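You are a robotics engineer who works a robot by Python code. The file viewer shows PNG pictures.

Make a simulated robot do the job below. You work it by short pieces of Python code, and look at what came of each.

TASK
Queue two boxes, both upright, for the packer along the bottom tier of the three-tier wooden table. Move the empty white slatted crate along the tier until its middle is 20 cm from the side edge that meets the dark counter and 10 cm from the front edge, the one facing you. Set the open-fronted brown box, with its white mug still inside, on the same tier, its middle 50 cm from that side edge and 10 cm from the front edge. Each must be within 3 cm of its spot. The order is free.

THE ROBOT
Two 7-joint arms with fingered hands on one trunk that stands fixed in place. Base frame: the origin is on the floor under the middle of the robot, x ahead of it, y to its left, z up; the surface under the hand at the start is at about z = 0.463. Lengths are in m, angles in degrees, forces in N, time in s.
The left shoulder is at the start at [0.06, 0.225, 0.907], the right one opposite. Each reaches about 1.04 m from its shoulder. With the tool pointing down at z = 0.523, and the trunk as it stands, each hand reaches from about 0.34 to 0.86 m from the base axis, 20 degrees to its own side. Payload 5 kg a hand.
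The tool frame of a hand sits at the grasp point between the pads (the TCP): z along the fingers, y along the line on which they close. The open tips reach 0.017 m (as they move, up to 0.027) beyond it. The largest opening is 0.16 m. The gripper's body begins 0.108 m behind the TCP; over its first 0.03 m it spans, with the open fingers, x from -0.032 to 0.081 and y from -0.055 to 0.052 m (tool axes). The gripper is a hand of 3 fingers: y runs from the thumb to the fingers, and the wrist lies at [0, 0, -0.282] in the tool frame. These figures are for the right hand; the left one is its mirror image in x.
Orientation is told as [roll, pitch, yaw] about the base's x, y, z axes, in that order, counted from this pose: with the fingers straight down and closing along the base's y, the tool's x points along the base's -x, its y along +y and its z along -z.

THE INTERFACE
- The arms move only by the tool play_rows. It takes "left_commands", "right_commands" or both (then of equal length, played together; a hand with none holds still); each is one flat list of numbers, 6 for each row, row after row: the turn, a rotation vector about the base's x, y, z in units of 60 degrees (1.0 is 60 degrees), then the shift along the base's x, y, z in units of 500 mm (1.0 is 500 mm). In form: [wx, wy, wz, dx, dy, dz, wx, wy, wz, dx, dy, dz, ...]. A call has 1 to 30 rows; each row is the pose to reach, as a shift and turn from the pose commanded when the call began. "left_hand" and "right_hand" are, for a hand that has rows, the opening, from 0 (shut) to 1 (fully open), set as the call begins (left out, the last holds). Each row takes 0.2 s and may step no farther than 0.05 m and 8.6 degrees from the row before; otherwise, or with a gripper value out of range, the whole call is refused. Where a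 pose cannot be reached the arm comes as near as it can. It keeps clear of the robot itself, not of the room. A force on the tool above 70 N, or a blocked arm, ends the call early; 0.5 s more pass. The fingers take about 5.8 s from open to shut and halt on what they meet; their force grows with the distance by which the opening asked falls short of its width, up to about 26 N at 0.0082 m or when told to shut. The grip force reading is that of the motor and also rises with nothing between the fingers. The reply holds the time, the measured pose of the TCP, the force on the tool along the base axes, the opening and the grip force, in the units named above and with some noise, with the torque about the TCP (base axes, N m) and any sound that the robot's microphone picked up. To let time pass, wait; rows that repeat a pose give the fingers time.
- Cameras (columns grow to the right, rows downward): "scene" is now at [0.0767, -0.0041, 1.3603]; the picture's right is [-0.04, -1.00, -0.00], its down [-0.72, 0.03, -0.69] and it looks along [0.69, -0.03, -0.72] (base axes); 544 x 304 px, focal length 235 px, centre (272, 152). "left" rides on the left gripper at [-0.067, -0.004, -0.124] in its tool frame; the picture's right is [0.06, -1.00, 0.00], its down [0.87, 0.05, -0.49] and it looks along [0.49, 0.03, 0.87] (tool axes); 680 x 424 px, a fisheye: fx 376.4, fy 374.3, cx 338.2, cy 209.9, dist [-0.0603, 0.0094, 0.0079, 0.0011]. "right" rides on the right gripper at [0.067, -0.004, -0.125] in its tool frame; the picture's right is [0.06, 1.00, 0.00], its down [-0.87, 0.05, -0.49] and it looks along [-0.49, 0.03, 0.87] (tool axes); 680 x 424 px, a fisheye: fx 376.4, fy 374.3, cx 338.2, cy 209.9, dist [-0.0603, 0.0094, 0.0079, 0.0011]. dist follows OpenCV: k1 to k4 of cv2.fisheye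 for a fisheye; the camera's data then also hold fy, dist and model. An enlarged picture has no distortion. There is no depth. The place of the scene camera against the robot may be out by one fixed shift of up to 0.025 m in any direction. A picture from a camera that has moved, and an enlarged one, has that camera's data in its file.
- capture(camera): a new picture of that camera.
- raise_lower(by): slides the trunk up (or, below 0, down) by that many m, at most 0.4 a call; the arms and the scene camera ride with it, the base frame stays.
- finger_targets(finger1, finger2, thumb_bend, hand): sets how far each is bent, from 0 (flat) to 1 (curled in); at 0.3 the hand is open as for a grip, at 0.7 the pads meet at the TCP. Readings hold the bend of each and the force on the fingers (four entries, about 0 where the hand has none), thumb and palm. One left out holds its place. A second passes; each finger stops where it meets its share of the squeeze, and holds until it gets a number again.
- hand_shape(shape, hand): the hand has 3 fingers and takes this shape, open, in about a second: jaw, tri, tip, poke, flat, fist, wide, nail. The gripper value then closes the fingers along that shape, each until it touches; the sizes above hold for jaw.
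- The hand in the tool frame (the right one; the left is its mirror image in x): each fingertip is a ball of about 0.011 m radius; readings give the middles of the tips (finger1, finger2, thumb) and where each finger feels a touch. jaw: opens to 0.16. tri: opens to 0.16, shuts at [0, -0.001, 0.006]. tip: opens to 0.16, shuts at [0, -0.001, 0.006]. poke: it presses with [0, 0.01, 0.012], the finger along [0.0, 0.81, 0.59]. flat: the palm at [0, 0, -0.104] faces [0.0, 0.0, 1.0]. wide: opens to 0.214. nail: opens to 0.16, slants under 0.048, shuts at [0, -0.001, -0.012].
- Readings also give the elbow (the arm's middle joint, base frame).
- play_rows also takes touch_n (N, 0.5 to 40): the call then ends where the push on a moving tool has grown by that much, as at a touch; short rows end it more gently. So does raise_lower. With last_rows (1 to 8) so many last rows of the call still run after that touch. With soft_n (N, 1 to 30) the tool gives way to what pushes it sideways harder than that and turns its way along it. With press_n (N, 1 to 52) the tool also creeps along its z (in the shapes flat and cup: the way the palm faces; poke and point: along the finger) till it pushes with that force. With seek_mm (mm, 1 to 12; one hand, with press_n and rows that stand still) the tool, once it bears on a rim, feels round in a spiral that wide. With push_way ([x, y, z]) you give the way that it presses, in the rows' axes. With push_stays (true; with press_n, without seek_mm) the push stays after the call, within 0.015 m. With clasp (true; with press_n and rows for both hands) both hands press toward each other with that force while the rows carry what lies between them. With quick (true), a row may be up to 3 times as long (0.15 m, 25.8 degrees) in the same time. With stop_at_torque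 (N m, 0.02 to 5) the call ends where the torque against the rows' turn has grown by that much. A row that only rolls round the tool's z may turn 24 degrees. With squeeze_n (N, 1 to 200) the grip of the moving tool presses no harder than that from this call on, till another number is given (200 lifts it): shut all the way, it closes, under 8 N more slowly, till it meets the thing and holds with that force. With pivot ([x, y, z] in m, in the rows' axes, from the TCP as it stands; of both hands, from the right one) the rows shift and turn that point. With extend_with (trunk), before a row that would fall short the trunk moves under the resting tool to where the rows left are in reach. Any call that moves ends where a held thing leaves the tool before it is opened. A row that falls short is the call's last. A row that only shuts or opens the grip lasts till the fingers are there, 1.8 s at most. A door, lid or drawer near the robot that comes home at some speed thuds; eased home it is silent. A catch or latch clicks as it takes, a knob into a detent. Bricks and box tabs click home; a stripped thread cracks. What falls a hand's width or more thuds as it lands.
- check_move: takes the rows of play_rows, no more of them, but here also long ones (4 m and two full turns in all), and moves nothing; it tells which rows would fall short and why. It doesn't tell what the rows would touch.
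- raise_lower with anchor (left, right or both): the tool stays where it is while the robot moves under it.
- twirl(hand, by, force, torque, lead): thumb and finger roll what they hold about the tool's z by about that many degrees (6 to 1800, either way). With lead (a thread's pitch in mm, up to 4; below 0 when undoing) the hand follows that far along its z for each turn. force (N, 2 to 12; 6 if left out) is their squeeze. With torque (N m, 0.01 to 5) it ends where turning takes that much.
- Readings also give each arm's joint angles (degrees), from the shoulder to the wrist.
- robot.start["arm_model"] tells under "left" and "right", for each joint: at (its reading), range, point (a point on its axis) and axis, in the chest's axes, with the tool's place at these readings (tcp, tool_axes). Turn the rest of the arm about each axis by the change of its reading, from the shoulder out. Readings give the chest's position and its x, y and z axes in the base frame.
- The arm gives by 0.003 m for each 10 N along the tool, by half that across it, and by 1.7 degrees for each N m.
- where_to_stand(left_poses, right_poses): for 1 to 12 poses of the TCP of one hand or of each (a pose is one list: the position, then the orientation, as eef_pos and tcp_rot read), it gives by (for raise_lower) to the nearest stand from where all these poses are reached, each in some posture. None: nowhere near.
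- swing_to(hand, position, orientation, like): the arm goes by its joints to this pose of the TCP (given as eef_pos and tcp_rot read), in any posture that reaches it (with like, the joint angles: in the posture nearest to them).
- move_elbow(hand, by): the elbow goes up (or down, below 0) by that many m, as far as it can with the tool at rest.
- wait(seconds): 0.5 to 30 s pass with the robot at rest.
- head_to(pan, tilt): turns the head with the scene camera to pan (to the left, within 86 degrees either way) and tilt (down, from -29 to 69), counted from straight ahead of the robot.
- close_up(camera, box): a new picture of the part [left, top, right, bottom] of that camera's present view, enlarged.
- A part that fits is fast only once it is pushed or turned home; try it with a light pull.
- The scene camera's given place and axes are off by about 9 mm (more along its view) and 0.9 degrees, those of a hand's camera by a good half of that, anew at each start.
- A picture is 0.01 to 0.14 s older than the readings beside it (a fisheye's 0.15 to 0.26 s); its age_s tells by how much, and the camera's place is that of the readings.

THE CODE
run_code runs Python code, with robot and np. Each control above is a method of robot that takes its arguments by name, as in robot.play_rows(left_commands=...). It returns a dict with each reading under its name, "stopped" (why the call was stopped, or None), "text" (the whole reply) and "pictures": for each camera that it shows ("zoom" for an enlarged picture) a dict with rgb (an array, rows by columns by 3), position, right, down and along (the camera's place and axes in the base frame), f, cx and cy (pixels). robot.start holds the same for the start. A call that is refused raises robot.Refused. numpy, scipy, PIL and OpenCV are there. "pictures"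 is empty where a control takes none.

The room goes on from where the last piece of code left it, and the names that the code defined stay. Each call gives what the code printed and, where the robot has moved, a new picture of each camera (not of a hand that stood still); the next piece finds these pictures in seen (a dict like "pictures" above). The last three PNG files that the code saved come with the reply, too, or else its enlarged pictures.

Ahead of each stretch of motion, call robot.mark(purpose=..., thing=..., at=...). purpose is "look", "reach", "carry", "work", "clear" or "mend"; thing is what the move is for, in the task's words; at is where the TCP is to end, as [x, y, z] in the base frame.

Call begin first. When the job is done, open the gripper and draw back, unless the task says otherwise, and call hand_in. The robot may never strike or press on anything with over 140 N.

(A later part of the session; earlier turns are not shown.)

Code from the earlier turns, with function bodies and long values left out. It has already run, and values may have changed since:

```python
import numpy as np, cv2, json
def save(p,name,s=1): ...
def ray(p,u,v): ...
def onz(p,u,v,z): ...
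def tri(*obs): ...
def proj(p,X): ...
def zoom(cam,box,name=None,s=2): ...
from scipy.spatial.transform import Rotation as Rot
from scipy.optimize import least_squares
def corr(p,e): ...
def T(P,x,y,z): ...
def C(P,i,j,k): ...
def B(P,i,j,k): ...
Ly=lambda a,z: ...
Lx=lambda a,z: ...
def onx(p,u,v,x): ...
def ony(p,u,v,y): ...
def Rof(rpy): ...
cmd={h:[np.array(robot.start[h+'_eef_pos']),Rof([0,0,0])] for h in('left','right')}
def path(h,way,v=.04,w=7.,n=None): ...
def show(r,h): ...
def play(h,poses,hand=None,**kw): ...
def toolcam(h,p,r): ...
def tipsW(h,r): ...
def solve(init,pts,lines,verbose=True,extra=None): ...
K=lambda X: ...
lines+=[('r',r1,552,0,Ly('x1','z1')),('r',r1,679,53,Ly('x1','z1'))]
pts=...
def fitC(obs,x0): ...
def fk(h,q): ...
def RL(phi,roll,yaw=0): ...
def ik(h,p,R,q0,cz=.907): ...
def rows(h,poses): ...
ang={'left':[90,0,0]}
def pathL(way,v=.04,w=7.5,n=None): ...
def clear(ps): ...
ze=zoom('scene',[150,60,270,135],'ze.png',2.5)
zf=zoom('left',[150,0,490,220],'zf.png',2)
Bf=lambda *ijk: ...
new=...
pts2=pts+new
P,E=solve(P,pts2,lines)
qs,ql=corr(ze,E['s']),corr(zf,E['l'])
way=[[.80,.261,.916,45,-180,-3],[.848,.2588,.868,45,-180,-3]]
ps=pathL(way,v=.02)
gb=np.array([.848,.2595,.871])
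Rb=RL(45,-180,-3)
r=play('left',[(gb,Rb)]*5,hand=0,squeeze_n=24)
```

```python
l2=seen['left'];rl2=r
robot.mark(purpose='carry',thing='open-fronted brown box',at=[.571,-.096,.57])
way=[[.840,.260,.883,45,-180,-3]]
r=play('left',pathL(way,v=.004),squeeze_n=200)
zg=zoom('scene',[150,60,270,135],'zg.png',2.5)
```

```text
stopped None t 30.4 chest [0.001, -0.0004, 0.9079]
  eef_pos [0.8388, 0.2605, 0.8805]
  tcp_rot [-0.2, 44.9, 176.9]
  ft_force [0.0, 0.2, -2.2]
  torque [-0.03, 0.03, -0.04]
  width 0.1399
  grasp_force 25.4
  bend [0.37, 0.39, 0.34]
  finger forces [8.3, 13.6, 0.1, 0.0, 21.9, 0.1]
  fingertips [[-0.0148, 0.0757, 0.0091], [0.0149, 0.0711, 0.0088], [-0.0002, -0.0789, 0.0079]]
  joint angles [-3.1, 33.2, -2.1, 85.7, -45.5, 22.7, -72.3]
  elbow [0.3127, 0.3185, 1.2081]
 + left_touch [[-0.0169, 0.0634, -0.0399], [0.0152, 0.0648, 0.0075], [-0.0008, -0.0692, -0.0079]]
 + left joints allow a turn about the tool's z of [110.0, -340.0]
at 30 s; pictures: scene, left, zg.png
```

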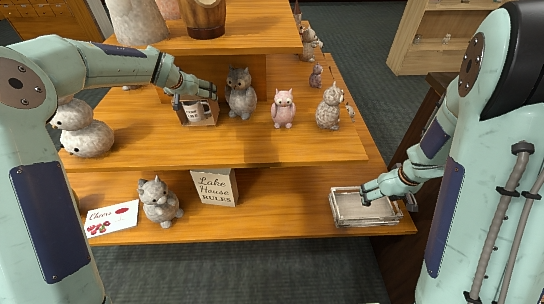

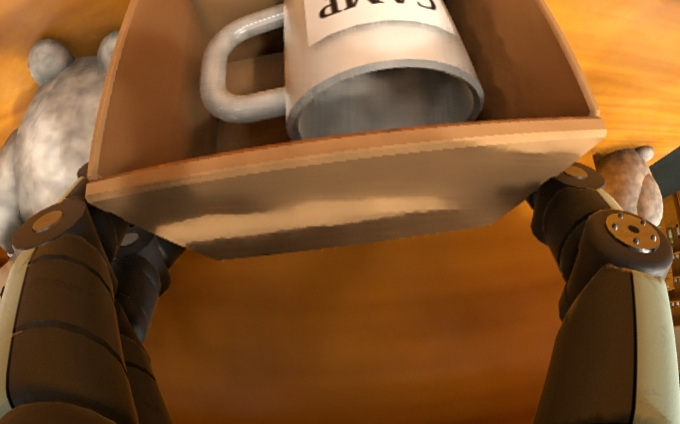

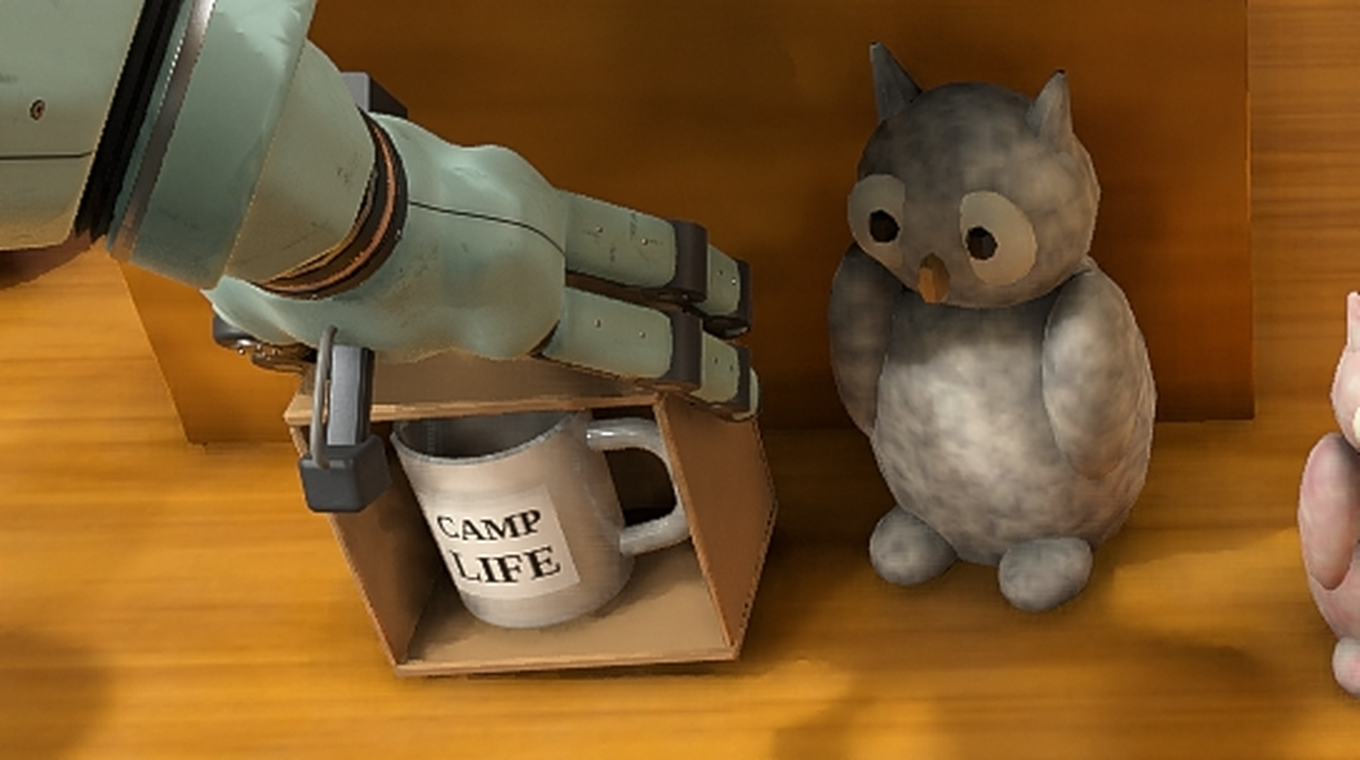

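```python
l3=seen['left'];rl3=r
way=[[.828,.260,.895,45,-180,-3]]
ps=pathL(way,v=.005);print(clear(ps)['top'])
r=play('left',ps)
zg=zoom('scene',[150,60,270,135],'zg.png',2.5)
```

```text
[0.022 0.022 0.022 0.023 0.023 0.024]
stopped None t 31.8 chest [0.001, -0.0004, 0.908]
  eef_pos [0.8276, 0.26, 0.8926]
  tcp_rot [0.0, 45.0, 177.1]
  ft_force [-0.2, 0.4, -2.6]
  torque [-0.01, 0.01, 0.01]
  width 0.1382
  grasp_force 25.3
  bend [0.37, 0.39, 0.35]
  finger forces [6.4, 15.1, 0.0, 0.1, 21.3, 0.0]
  fingertips [[-0.0148, 0.0757, 0.0091], [0.0149, 0.0711, 0.0088], [-0.0002, -0.0789, 0.0079]]
  joint angles [-3.6, 31.0, -2.1, 87.6, -45.6, 23.2, -72.1]
  elbow [0.2993, 0.3212, 1.2152]
 + left_touch [[-0.0167, 0.0659, -0.0383], [0.0153, 0.0654, 0.0079], [-0.0013, -0.069, -0.0078]]
 + left joints allow a turn about the tool's z of [110.0, -340.0]
at 32 s; pictures: scene, left, zg.png
```

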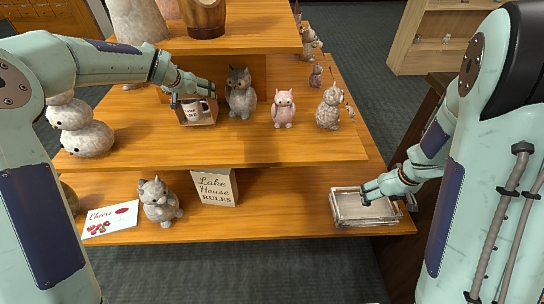

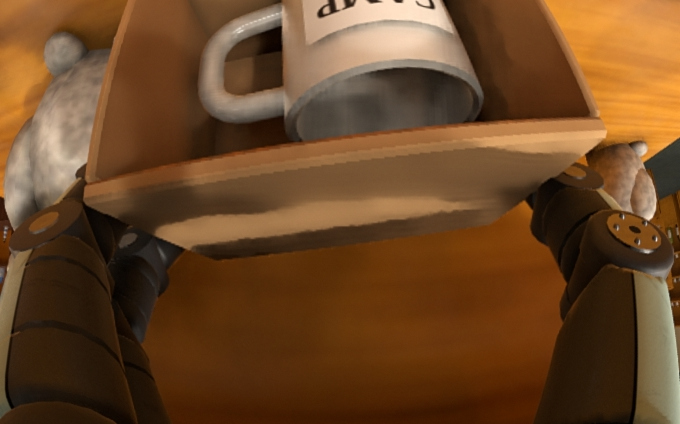

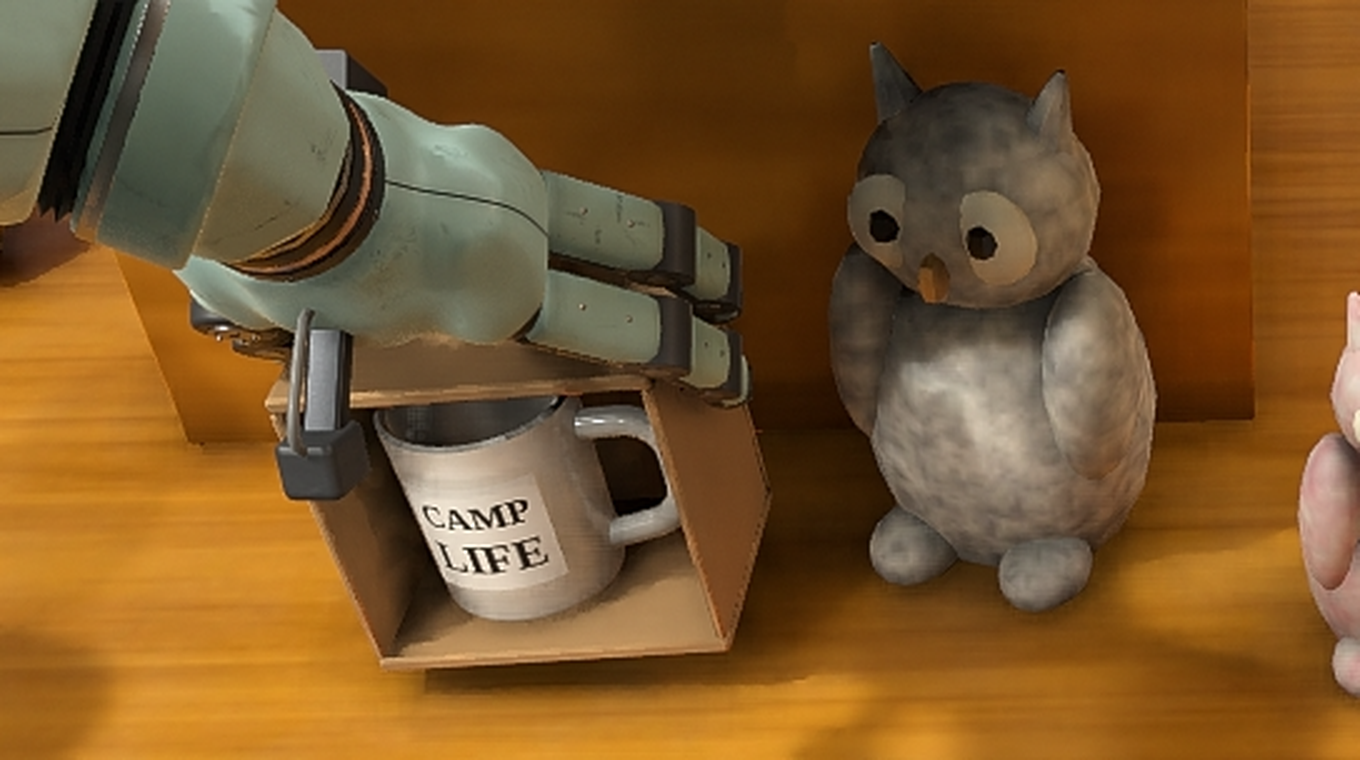

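```python
l4=seen['left'];rl4=r
def Bp(x,i,j,k): return x[:3]+Rof(x[3:]).apply([(i-.5)*P['bd'],j*P['bw']/2,k*P['bh']])
def fitB(obs,x0):
    def res(x):
        out=[]
        for cam,p,u,v,ijk in obs:
            o,d=ray(corr(p,E[cam]),u,v);w=Bp(x,*ijk)-o;out+=list(np.cross(d,w)/np.hypot(.0025*np.linalg.norm(w),.001))
        return out
    s=least_squares(res,x0,x_scale=[.01]*3+[1]*3);print(s.x,s.cost);return s.x
xb=fitB([('s',zg,u/2.5,v/2.5,k) for u,v,k in [(727,652,(0,-1,0)),(383,671,(0,1,0)),(647,379,(0,-1,1)),(264,403,(0,1,1)),(772,494,(1,-1,0))]]+[('l',l4,u,v,k) for u,v,k in [(83,203,(0,-1,1)),(607,138,(0,1,1)),(217,261,(1,-1,1)),(490,226,(1,1,1))]],[.83,.26,.785,-4,0,-3])
Rh=Rof(r['left_tcp_rot']);ph=np.array(r['left_eef_pos'])
relR=Rh.inv()*Rof(xb[3:]);relp=Rh.inv().apply(xb[:3]-ph)
goalB=T(P,P['x1']+.1,P['y1']+.5,P['z1'])
Rp=relR.inv();pp=goalB-Rp.apply(relp);print('goal',goalB,'tcp',pp,Rp.as_euler('xyz',degrees=True))
Rm=Rot.from_rotvec((Rp*Rb.inv()).as_rotvec()*.7)*Rb
way=[([.72,.22,.905],Rm),([.62,.04,.905],Rp),([.515,-.07,.895],Rp),([.505,-.085,.82],Rp),([.507,pp[1],.71],Rp),([.545,pp[1],.635],Rp),(pp+[-.002,0,.03],Rp)]
ps=path('left',way,v=.03);print(len(ps),clear(ps))
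def boxclear(ps):
    G=np.array([[(i-.5)*P['bd'],j*P['bw']/2,k*P['bh']] for i in np.linspace(0,1,11) for j in(-1,1) for k in np.linspace(0,1,13)]);m=[]
    for p,R in ps:
        Wp=p+R.apply(relp)+(R*relR).apply(G);m.append(np.linalg.norm(Wp-np.clip(Wp,[.59,-.35,.736],[1.8,.726,.766]),axis=1).min())
    return np.round(m,3)
print(boxclear(ps));print(robot.check_move(left_commands=rows('left',ps))['text'])
```

```text
[ 0.8305  0.2559  0.7853 -4.1042  0.1474 -3.0573] 10.271174035914228
goal [ 0.5702 -0.0958  0.465 ] tcp [ 0.5668 -0.0995  0.5723] [ -5.8098  45.0111 176.0417]
29 {'top': array([0.031, 0.046, 0.068, 0.09 , 0.105, 0.12 , 0.132, 0.142, 0.15 ,
       0.158, 0.167, 0.179, 0.194, 0.21 , 0.227, 0.246, 0.267, 0.288,
       0.309, 0.328, 0.346, 0.364, 0.382, 0.397, 0.403, 0.405, 0.41 ,
       0.41 , 0.411]), 'mid': array([0.103, 0.104, 0.106, 0.107, 0.108, 0.107, 0.107, 0.106, 0.106,
       0.106, 0.106, 0.106, 0.105, 0.105, 0.108, 0.114, 0.121, 0.112,
       0.095, 0.075, 0.061, 0.056, 0.056, 0.062, 0.069, 0.072, 0.077,
       0.082, 0.085])}
[0.018 0.021 0.025 0.028 0.03  0.031 0.031 0.031 0.031 0.032 0.032 0.032
 0.031 0.031 0.029 0.027 0.028 0.026 0.029 0.031 0.031 0.03  0.03  0.035
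 0.051 0.072 0.097 0.114 0.122]
every row is in reach
left fingertips at the last pose, as now bent (base frame): [[0.56, -0.174, 0.579], [0.581, -0.171, 0.601], [0.57, -0.02, 0.602]]
at 32 s; pictures: scene
```

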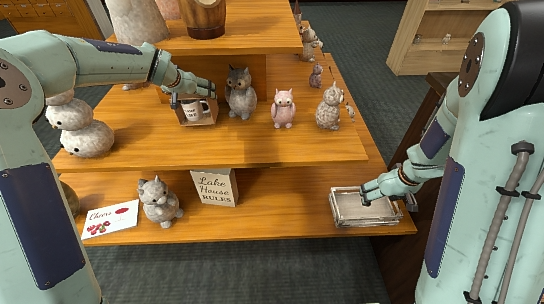

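```python
robot.mark(purpose='carry',thing='open-fronted brown box',at=[float(x) for x in pp])
r=play('left',ps)
zh=zoom('scene',[245,150,425,250],'zh.png',2.5)
zi=zoom('right',[430,20,680,220],'zi.png',1.5)
```

```text
stopped None t 38.1 chest [0.0009, -0.0005, 0.9075]
  eef_pos [0.5635, -0.0998, 0.6019]
  tcp_rot [-5.9, 44.6, 175.9]
  ft_force [1.2, 0.4, -2.4]
  torque [-0.01, 0.03, -0.03]
  width 0.1383
  grasp_force 25.5
  bend [0.37, 0.39, 0.35]
  finger forces [3.9, 16.4, 0.0, 0.0, 20.3, 0.0]
  fingertips [[-0.0149, 0.0776, 0.0093], [0.0149, 0.0711, 0.0088], [-0.0002, -0.0794, 0.0064]]
  joint angles [-62.4, 68.0, -22.0, 115.9, -124.2, 36.3, 62.0]
  elbow [0.2502, -0.0466, 1.1318]
 + left_touch [[-0.017, 0.0651, -0.0383], [0.0151, 0.0655, 0.0082], [-0.0001, -0.0695, -0.0078]]
 + left joints allow a turn about the tool's z of [50.0, -170.0]
at 38 s; pictures: scene, left, zh.png, zi.png
```

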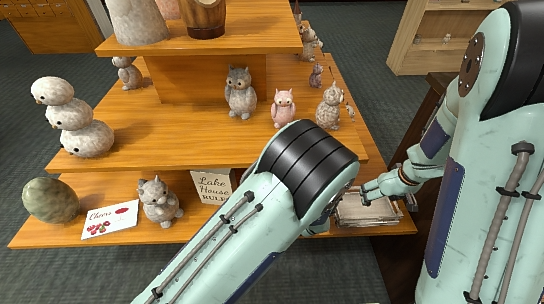

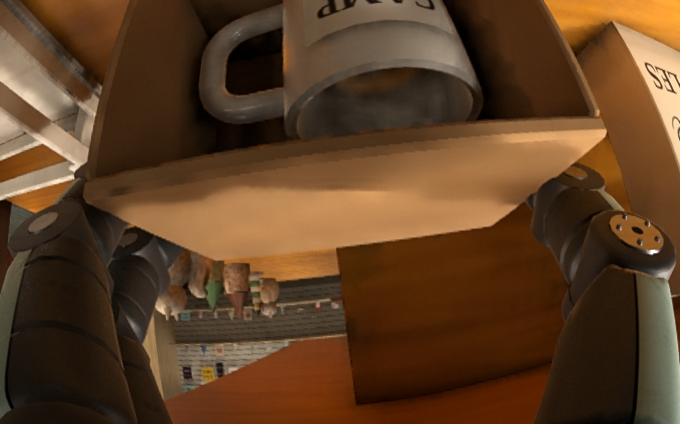

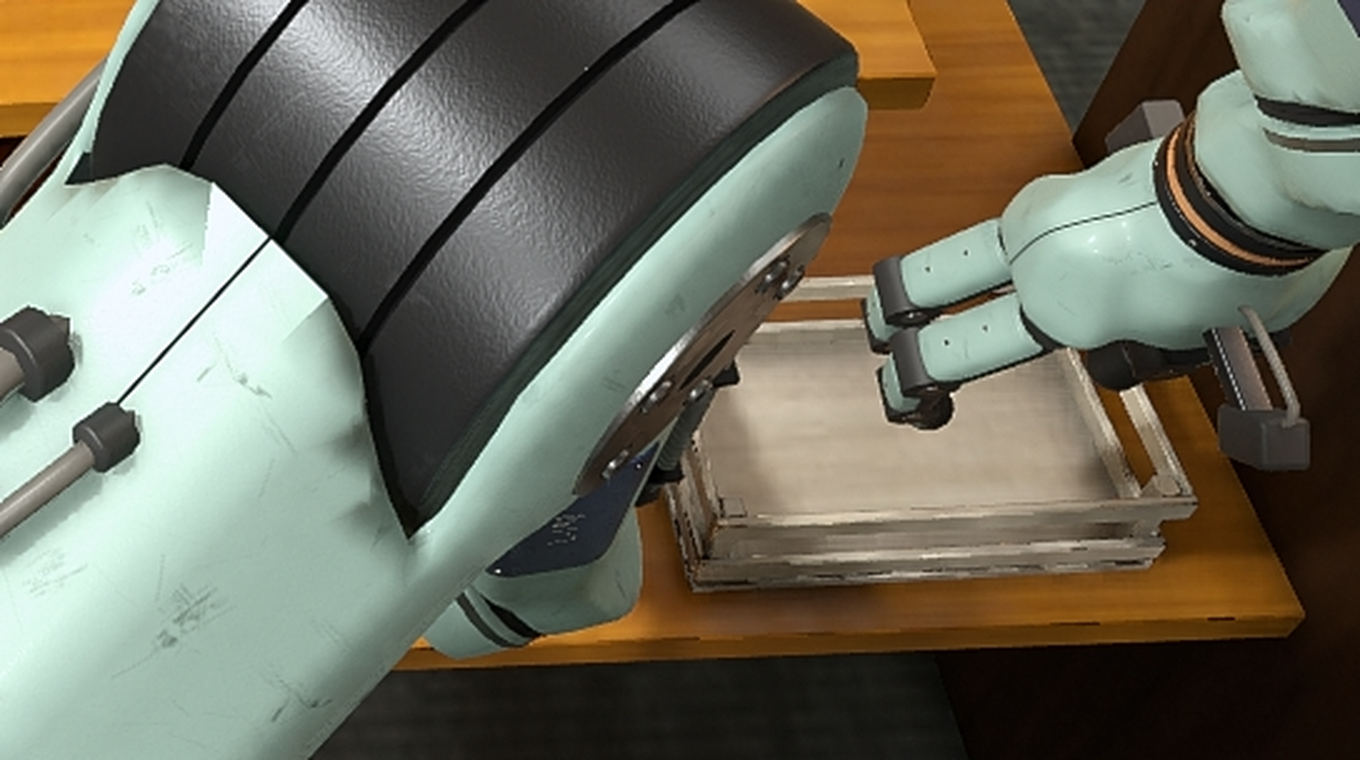

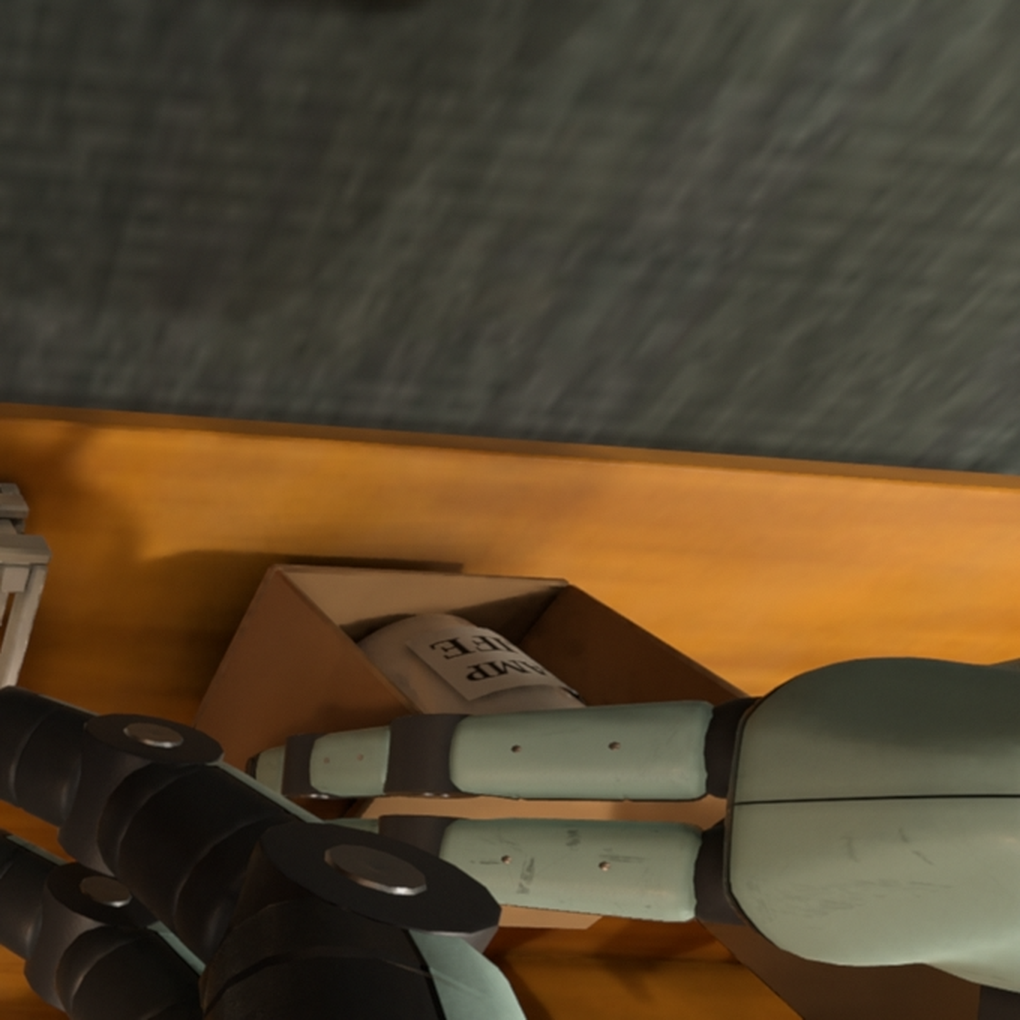

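```python
l5=seen['left']
xb=fitB([('r',zi,274/1.5,564/1.5,(0,-1,0)),('r',zi,565/1.5,579/1.5,(0,1,0)),('r',zi,587/1.5,928/1.5,(1,1,1))]+[('l',l5,u,v,k) for u,v,k in [(83,201,(0,-1,1)),(607,138,(0,1,1)),(217,261,(1,-1,1)),(490,226,(1,1,1))]],[.57,-.1,.49,0,0,0])
p0=cmd['left'][0]
ps=[(np.r_[pp[:2]+[.001,0],p0[2]-dz],Rp) for dz in [.005,.01,.015,.02,.024,.027,.029,.031,.033,.035,.037]]
r=play('left',ps,touch_n=2.5)
```

```text
[ 0.5642 -0.0958  0.494  -0.4511  0.8867 -0.5327] 14.01673090150627
clock: 40.4
left_eef_pos: [0.5673, -0.099, 0.5718]
left_tcp_rot: [-5.9, 44.7, 176.1]
left_ft_force: [0.0, -0.4, -2.4]
left_torque: [-0.05, 0.06, 0.0]
left_width: 0.1382
left_grasp_force: 26.0
left_shape: jaw
left_bend: [0.37, 0.39, 0.35]
left_finger forces: [4.0, 16.5, 0.1, 0.0, 21.2, 0.1]
left_fingertips: [[-0.0149, 0.0776, 0.0093], [0.0149, 0.0711, 0.0088], [-0.0002, -0.0794, 0.0064]]
left_touch: [[-0.0164, 0.0647, -0.0379], [0.0151, 0.0649, 0.0087], [-0.0011, -0.07, -0.0082]]
left_joint angles: [-60.8, 71.9, -21.4, 114.1, -127.7, 37.4, 65.6]
left_elbow: [0.2657, -0.0612, 1.1121]
right_eef_pos: [0.4809, -0.3699, 0.7001]
right_tcp_rot: [-0.1, -15.2, 0.0]
right_ft_force: [0.0, 0.2, -0.1]
right_torque: [-0.02, -0.01, 0.0]
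right_width: 0.0634
right_grasp_force: 0.1
right_shape: jaw
right_bend: [0.54, 0.54, 0.54]
right_finger forces: [0.1, 0.1, 0.1, 0.0, 0.0, 0.0]
right_fingertips: [[0.015, 0.0419, 0.0063], [-0.015, 0.0422, 0.006], [-0.0002, -0.0447, 0.0047]]
right_joint angles: [-39.6, 30.7, -70.3, 131.9, -120.8, -24.3, 23.8]
right_elbow: [0.2499, -0.2391, 1.2628]
left joints allow a turn about the tool's z of: [50.0, -170.0]
trunk travel left (down, up): [-0.295, 0.295]
chest position: [0.0009, -0.0005, 0.9081]
chest axes: [[1.0, 0.0, -0.0002], [0.0, 1.0, 0.0002], [0.0002, -0.0002, 1.0]]
head pan, tilt: [-2.1, 46.1]
stopped in row 9 (left hand): the force on the tool changed by as much as was asked; the commanded pose now lies on the row's line, as far along as the tool got
stopped stopped in row 9 (left hand): the force on the tool changed by as much as was asked; the commanded pose now lies on the row's line, as far along as the tool got t 40.4 chest [0.0009, -0.0005, 0.9081]
  eef_pos [0.5673, -0.099, 0.5718]
  tcp_rot [-5.9, 44.7, 176.1]
  ft_force [0.0, -0.4, -2.4]
  torque [-0.05, 0.06, 0.0]
  width 0.1382
  grasp_force 26.0
  bend [0.37, 0.39, 0.35]
  finger forces [4.0, 16.5, 0.1, 0.0, 21.2, 0.1]
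  fingertips [[-0.0149, 0.0776, 0.0093], [0.0149, 0.0711, 0.0088], [-0.0002, -0.0794, 0.0064]]
  joint angles [-60.8, 71.9, -21.4, 114.1, -127.7, 37.4, 65.6]
  elbow [0.2657, -0.0612, 1.1121]
 + left_touch [[-0.0164, 0.0647, -0.0379], [0.0151, 0.0649, 0.0087], [-0.0011, -0.07, -0.0082]]
 + left joints allow a turn about the tool's z of [50.0, -170.0]
 + stopped in row 9 (left hand) the force on the tool changed by as much as was asked; the commanded pose now lies on the row's line, as far along as the tool got
at 40 s; pictures: scene, left
```

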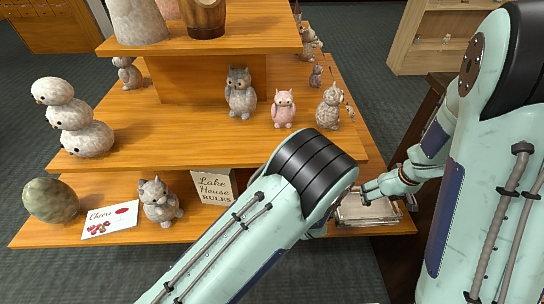

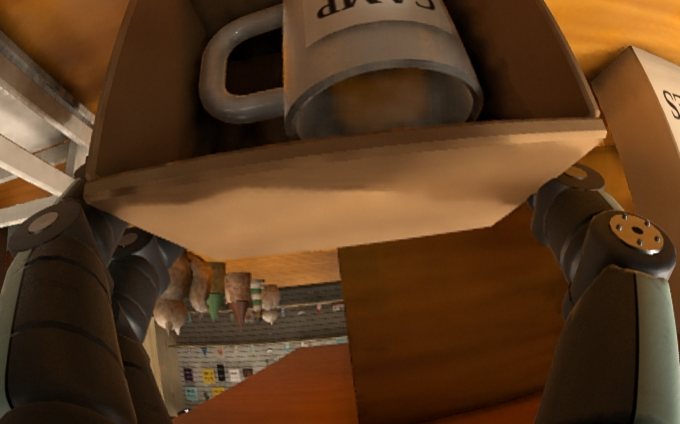

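```python
zi=zoom('right',[440,60,620,200],'zi.png',1.5)
print(ph if False else np.array(r['left_eef_pos'])+Rof(r['left_tcp_rot']).apply(relp))
```

```text
[ 0.5701 -0.0951  0.4645]
at 40 s; pictures: zi.png
```

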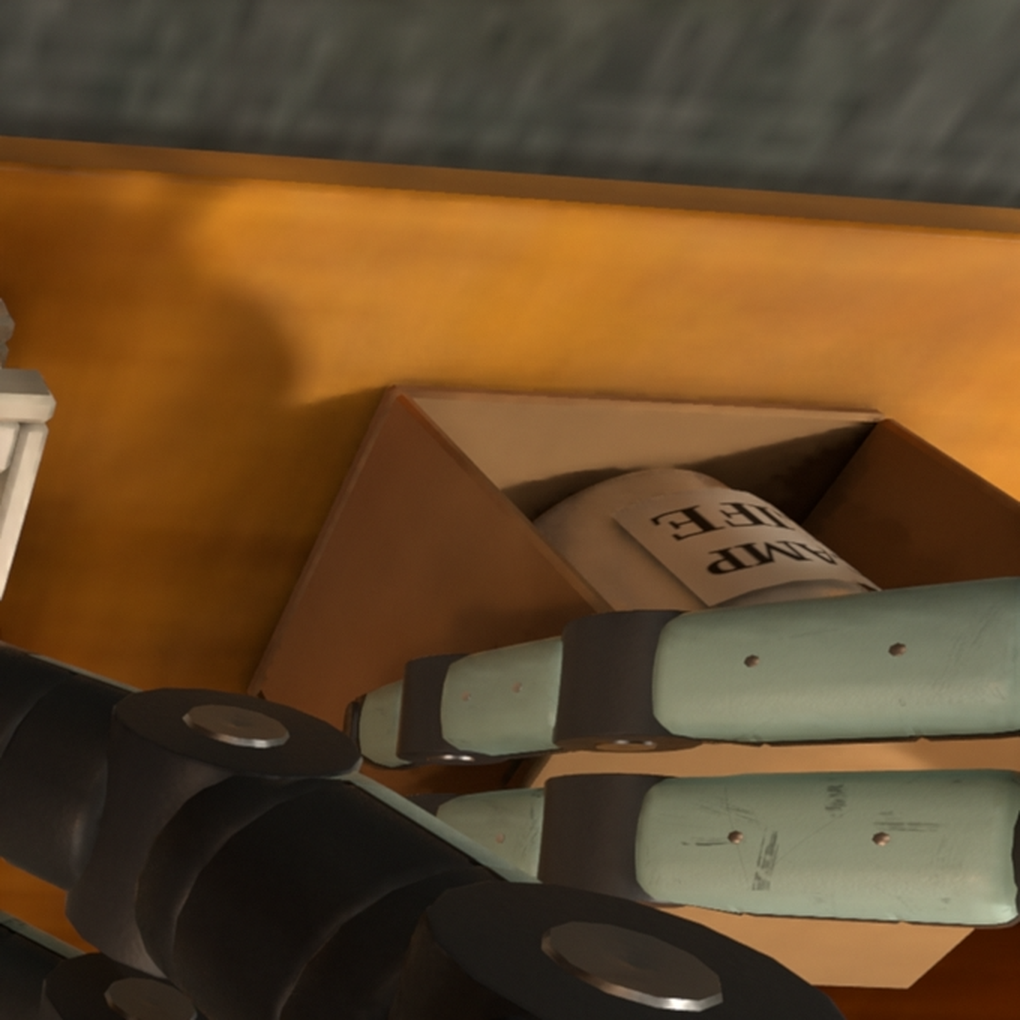

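```python
end=[.45,.10,.80]
robot.mark(purpose='clear',thing='open-fronted brown box',at=end)
p0,Rc=cmd['left'];p1=p0+[0,0,-.001]
r=play('left',[(p1,Rc)],hand=1)
if r['left_width']>.155:
    ps=path('left',[(p1+[-.045,-.003,.047],Rc),(p1+[-.10,.01,.11],Rc),(end,RL(55,-180,0))],v=.03)
    t=robot.check_move(left_commands=rows('left',ps))['text'];print(t,clear(ps)['mid'])
    if t.startswith('every'): r=play('left',ps)
zj=zoom('scene',[245,150,425,250],'zj.png',2.5)
zk=zoom('right',[440,60,620,200],'zk.png',1.2)
```

```text
stopped None t 41.0 chest [0.0008, -0.0005, 0.9082]
  eef_pos [0.5675, -0.099, 0.5715]
  tcp_rot [-5.8, 44.6, 175.9]
  ft_force [-0.7, 0.3, 2.5]
  torque [0.06, 0.03, 0.04]
  width 0.1403
  grasp_force 0.1
  bend [0.36, 0.38, 0.34]
  finger forces [1.9, 1.1, 0.0, 0.1, 4.0, 0.0]
  fingertips [[-0.0143, 0.0789, 0.0085], [0.0146, 0.0758, 0.0083], [-0.0006, -0.0809, 0.0064]]
  joint angles [-60.8, 72.0, -21.3, 114.0, -127.6, 37.5, 65.6]
  elbow [0.263, -0.0576, 1.1065]
 + left_touch [[-0.0171, 0.065, -0.0397], [0.0147, 0.0652, 0.008], [-0.0043, -0.0702, -0.013]]
 + left joints allow a turn about the tool's z of [50.0, -170.0]
at 41 s; pictures: scene, left, zj.png, zk.png
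```

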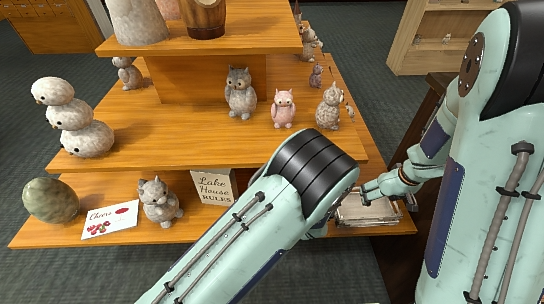

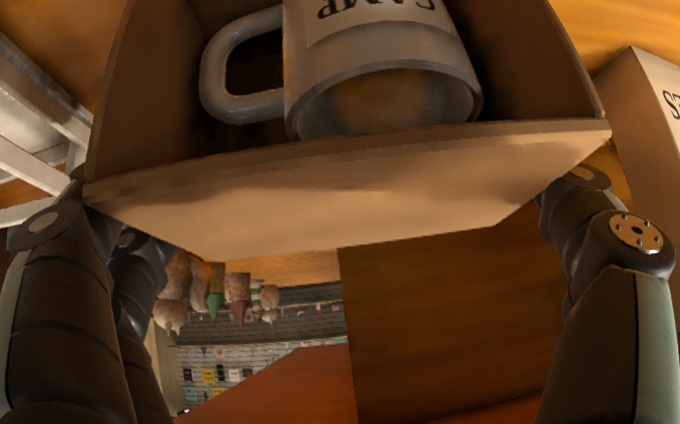

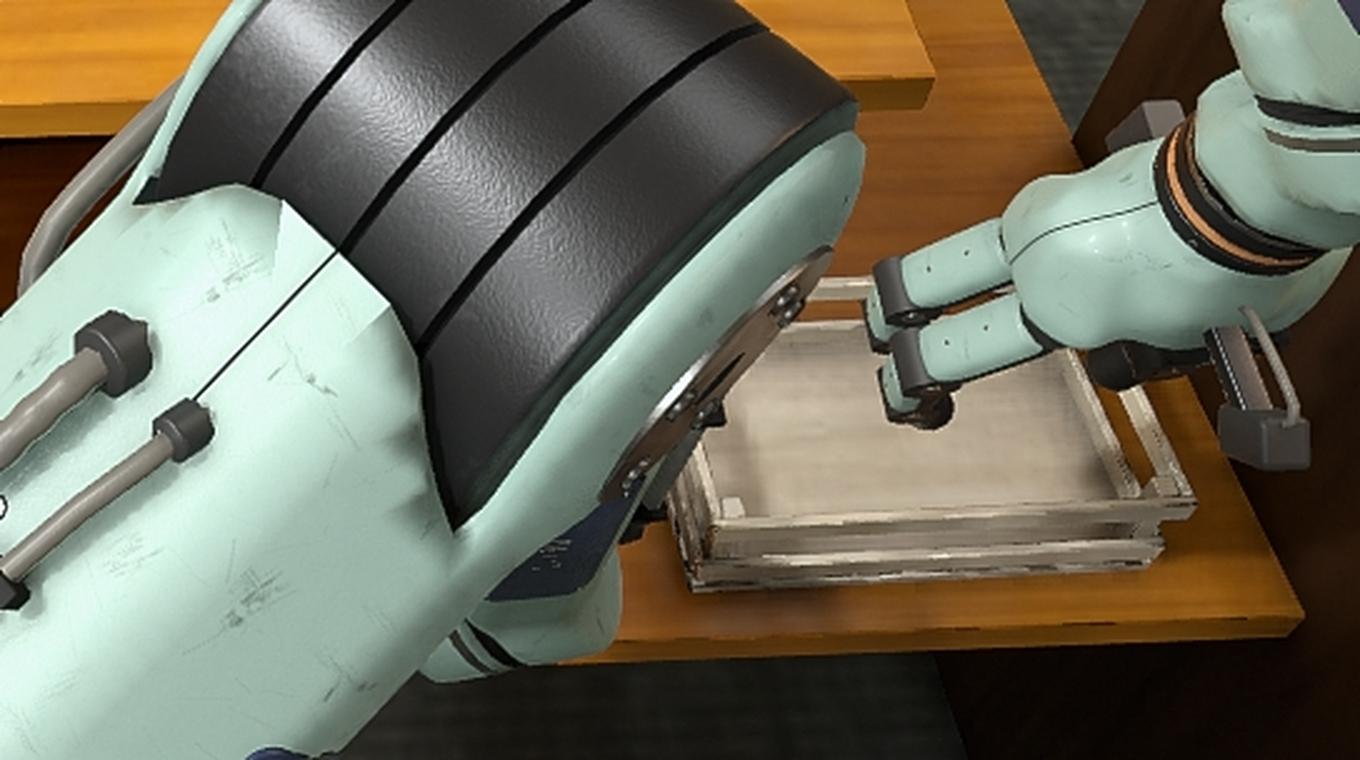

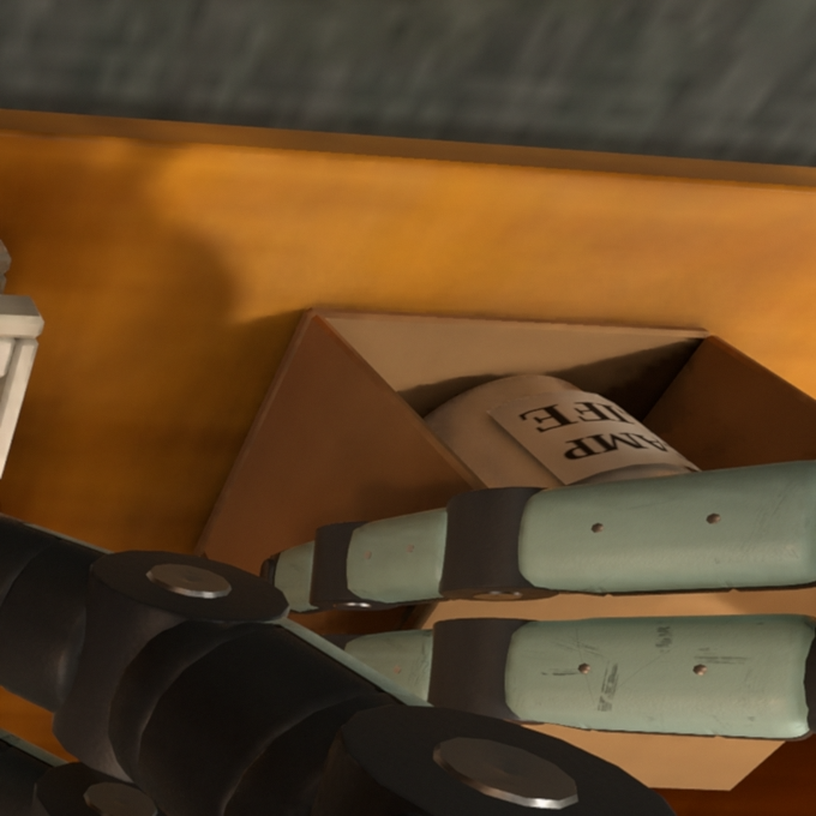

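```python
ax=np.array([-.69,-.05,.72])
lead=[(p1+ax*d,Rc) for d in(.0005,.001,.002,.005)]
keep=cmd['left'];cmd['left']=[lead[-1][0],Rc]
ps=lead+path('left',[(p1+ax*.065,Rc),(p1+[-.10,.01,.11],Rc),(end,RL(55,-180,0))],v=.03);cmd['left']=keep
t=robot.check_move(left_commands=rows('left',ps))['text'];print(t,clear(ps)['mid'])
if t.startswith('every'): r=play('left',ps,hand=1)
zj=zoom('scene',[245,150,425,250],'zj.png',2.5)
zk=zoom('right',[440,60,620,200],'zk.png',1.2)
```

```text
left hand would fall short: row 18, 19 (row 18: joint 4 at its end (1 is at the shoulder); short by 0.011 m and 0.0 degrees; the last pose is in reach with the trunk moved by -0.05 m; with extend_with the robot looks for a place from which the rows are in reach)
left fingertips at the last pose, as now bent (base frame): [[0.442, 0.014, 0.786], [0.467, 0.018, 0.803], [0.454, 0.188, 0.796]] [0.099 0.099 0.099 0.1   0.103 0.104 0.103 0.105 0.109 0.108 0.104 0.104
 0.107 0.109 0.11  0.112 0.115 0.116 0.117]
at 41 s; pictures: scene, zj.png, zk.png
```

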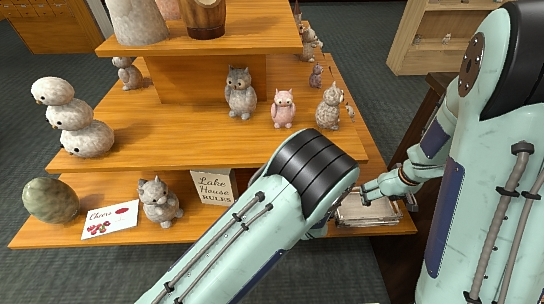

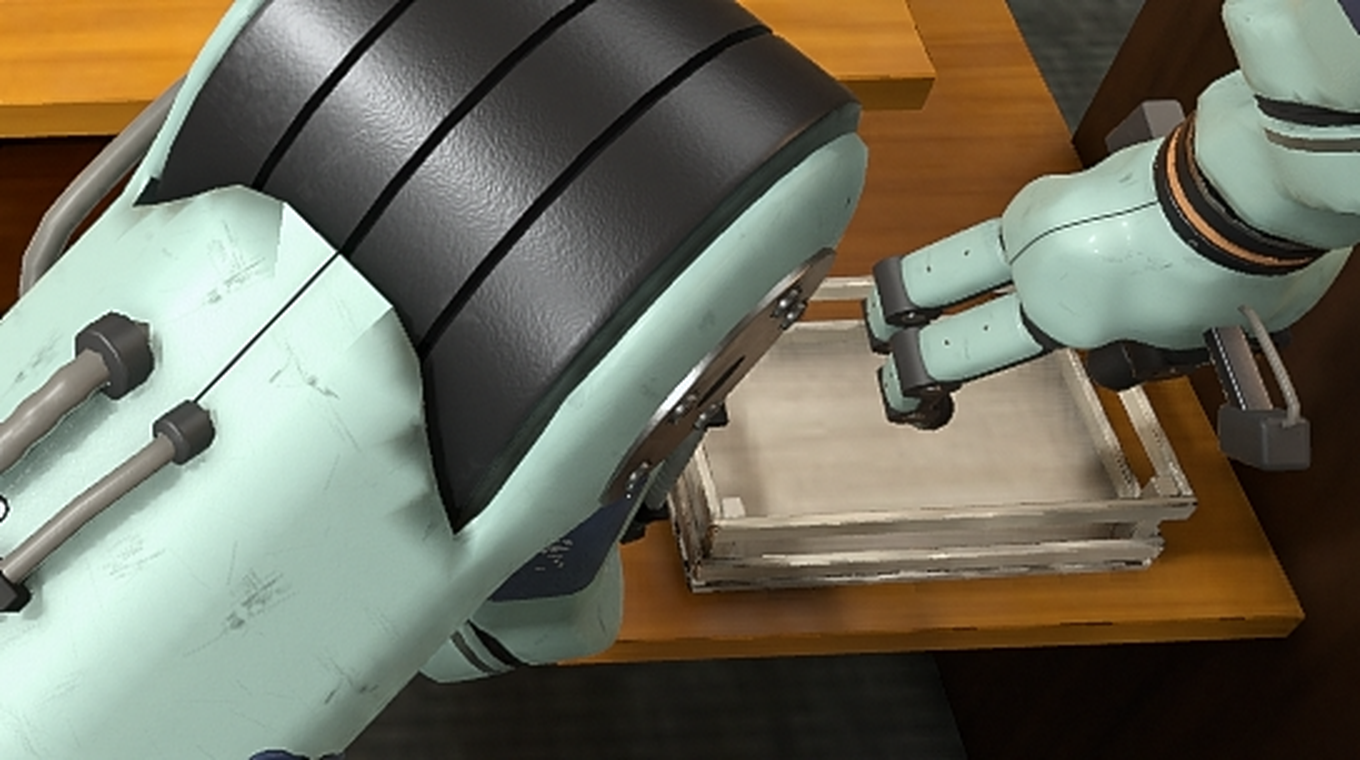

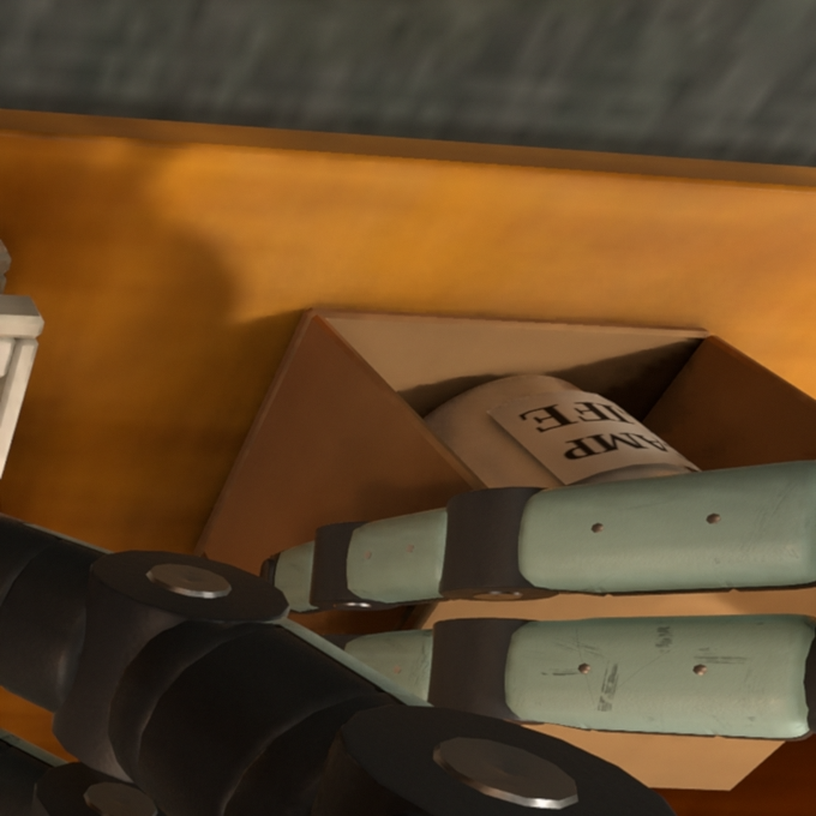

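```python
end=[.49,.10,.80]
robot.mark(purpose='clear',thing='open-fronted brown box',at=end)
r=play('left',[(p1+ax*d,Rc) for d in(.0005,.001,.002,.003)],hand=1)
if r['left_width']>.152:
    ps=path('left',[(p1+ax*.065,Rc),(p1+[-.09,.01,.11],Rc),(end,RL(68,-180,0))],v=.03)
    t=robot.check_move(left_commands=rows('left',ps))['text'];print(t,clear(ps)['mid'])
    if t.startswith('every'): r=play('left',ps)
zj=zoom('scene',[245,150,425,250],'zj.png',2.5)
zk=zoom('right',[440,60,620,200],'zk.png',1.2)
```

```text
stopped None t 42.7 chest [0.0008, -0.0005, 0.9081]
  eef_pos [0.566, -0.1005, 0.5746]
  tcp_rot [-6.0, 45.0, 175.9]
  ft_force [0.7, -0.1, 0.3]
  torque [0.03, -0.02, 0.0]
  width 0.1598
  grasp_force 0.1
  bend [0.3, 0.3, 0.3]
  finger forces [0.0, 0.1, 0.0, 0.0, 0.1, 0.0]
  fingertips [[-0.0148, 0.0914, 0.0066], [0.0149, 0.0907, 0.0068], [-0.0005, -0.0928, 0.0047]]
  joint angles [-61.3, 71.9, -21.2, 114.4, -127.7, 38.2, 65.7]
  elbow [0.2607, -0.0622, 1.1079]
 + left joints allow a turn about the tool's z of [50.0, -170.0]
every row is in reach
left fingertips at the last pose, as now bent (base frame): [[0.479, 0.009, 0.789], [0.506, 0.009, 0.8], [0.492, 0.192, 0.796]] [0.102 0.105 0.103 0.104 0.105 0.099 0.089 0.084 0.083 0.082 0.08  0.079
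 0.078 0.078 0.078]
stopped None t 46.1 chest [0.0009, -0.0005, 0.9082]
  eef_pos [0.4891, 0.0999, 0.8009]
  tcp_rot [0.1, 22.1, -179.9]
  ft_force [0.3, -0.3, 0.0]
  torque [-0.02, 0.01, -0.01]
  width 0.1598
  grasp_force 0.1
  bend [0.3, 0.3, 0.3]
  finger forces [0.1, 0.0, 0.0, 0.0, 0.0, 0.0]
  fingertips [[-0.0148, 0.0914, 0.0066], [0.0149, 0.0907, 0.0068], [-0.0005, -0.0928, 0.0047]]
  joint angles [-46.5, 15.8, -21.1, 132.2, -56.4, 33.8, -34.3]
  elbow [0.1695, 0.266, 1.2972]
 + left joints allow a turn about the tool's z of [140.0, -330.0]
at 46 s; pictures: scene, left, zj.png, zk.png
```

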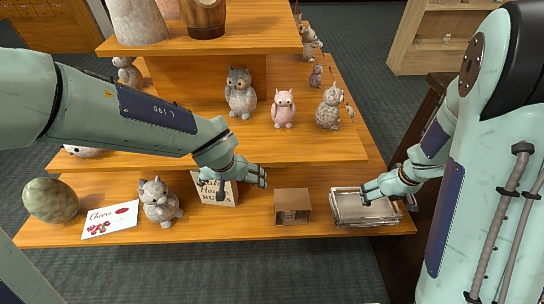

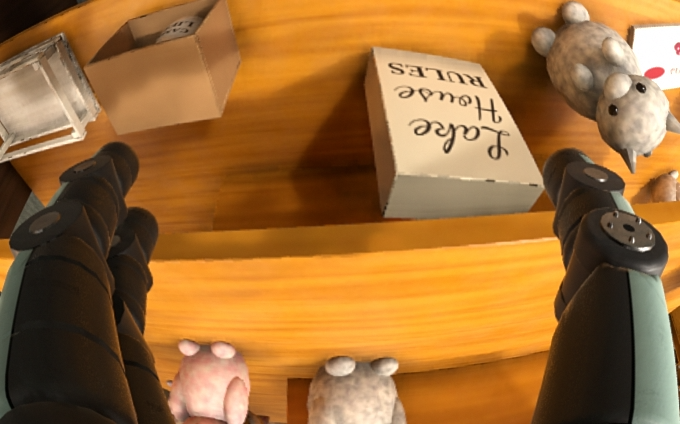

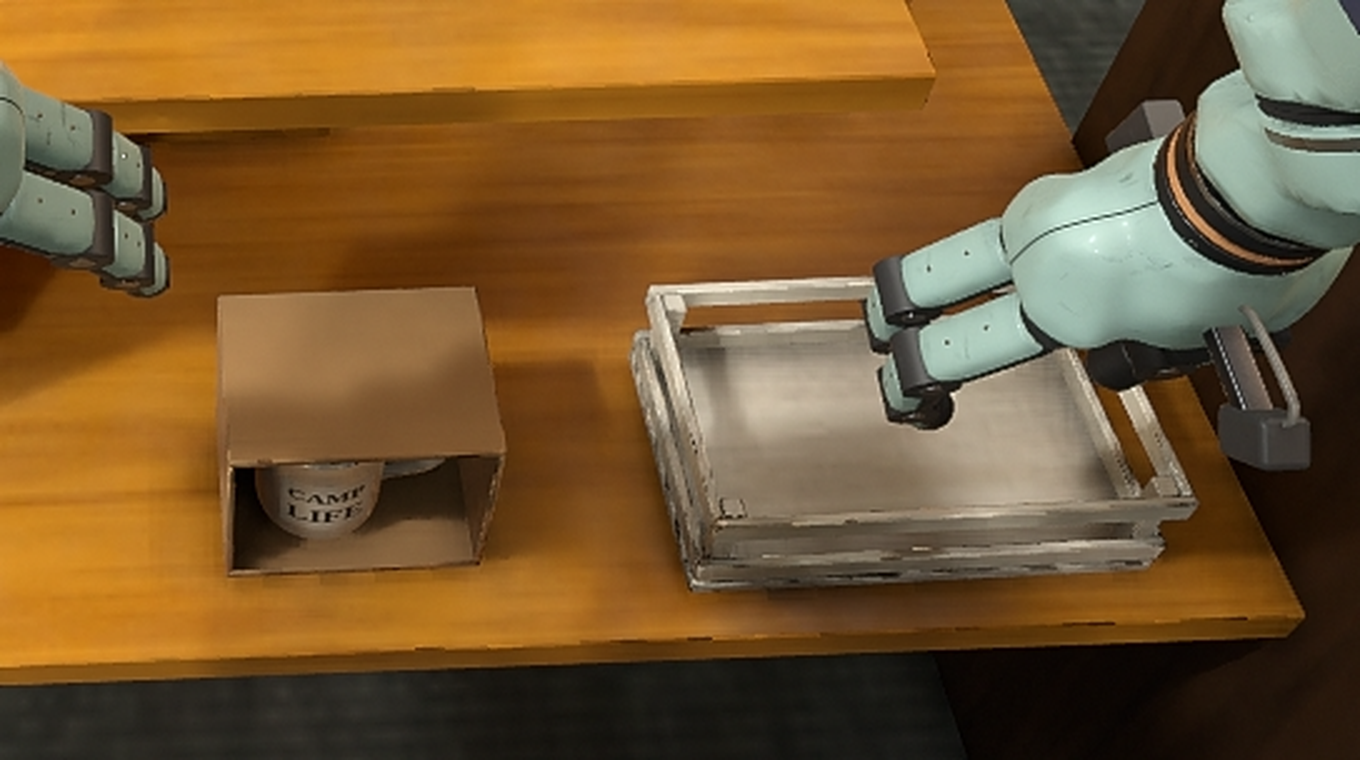

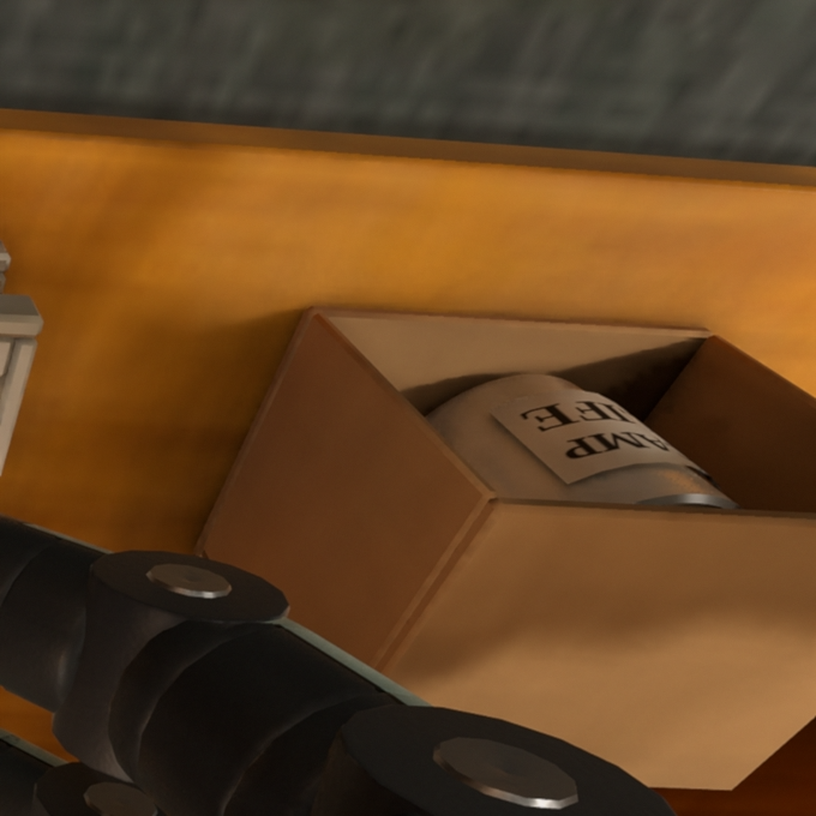

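```python
xb=fitB([('s',zj,u/2.5,v/2.5,k) for u,v,k in [(481,565,(0,-1,0)),(228,577,(0,1,0)),(506,450,(0,-1,1)),(227,461,(0,1,1)),(474,287,(1,-1,1)),(217,296,(1,1,1))]],[.57,-.1,.465,0,0,0])
cr=fitC([('s',zj,u/2.5,v/2.5,k) for u,v,k in [(692,592,(-1,1,0)),(1148,569,(-1,-1,0)),(1198,501,(-1,-1,1)),(648,286,(1,1,1))]],[.57,-.4,0])
q=corr(zj,E['s']);co=onz(q,1305/2.5,615/2.5,P['z1']);fe=onz(q,350/2.5,653/2.5,P['z1'])
print('crate front,side',cr[:2]-co[:2],'box front,side',xb[0]-fe[0],xb[1]-co[1])
print('box from base corners',(onz(q,481/2.5,565/2.5,P['z1'])+onz(q,228/2.5,577/2.5,P['z1']))/2+[P['bd']/2,0,0]-co)
```

```text
[ 0.5779 -0.0993  0.4386 -0.1824  0.9723  0.2842] 0.10898644922609318
[ 0.5701 -0.3971  0.017 ] 0.976519374435922 0.19712735800577594
crate front,side [0.1016 0.1978] box front,side 0.10939084450282477 0.49559858002864043
box from base corners [0.0963 0.4979 0.    ]
at 46 s; pictures: none, as the robot has not moved
```

Request:
hand_in()

```text
Handed in.
```

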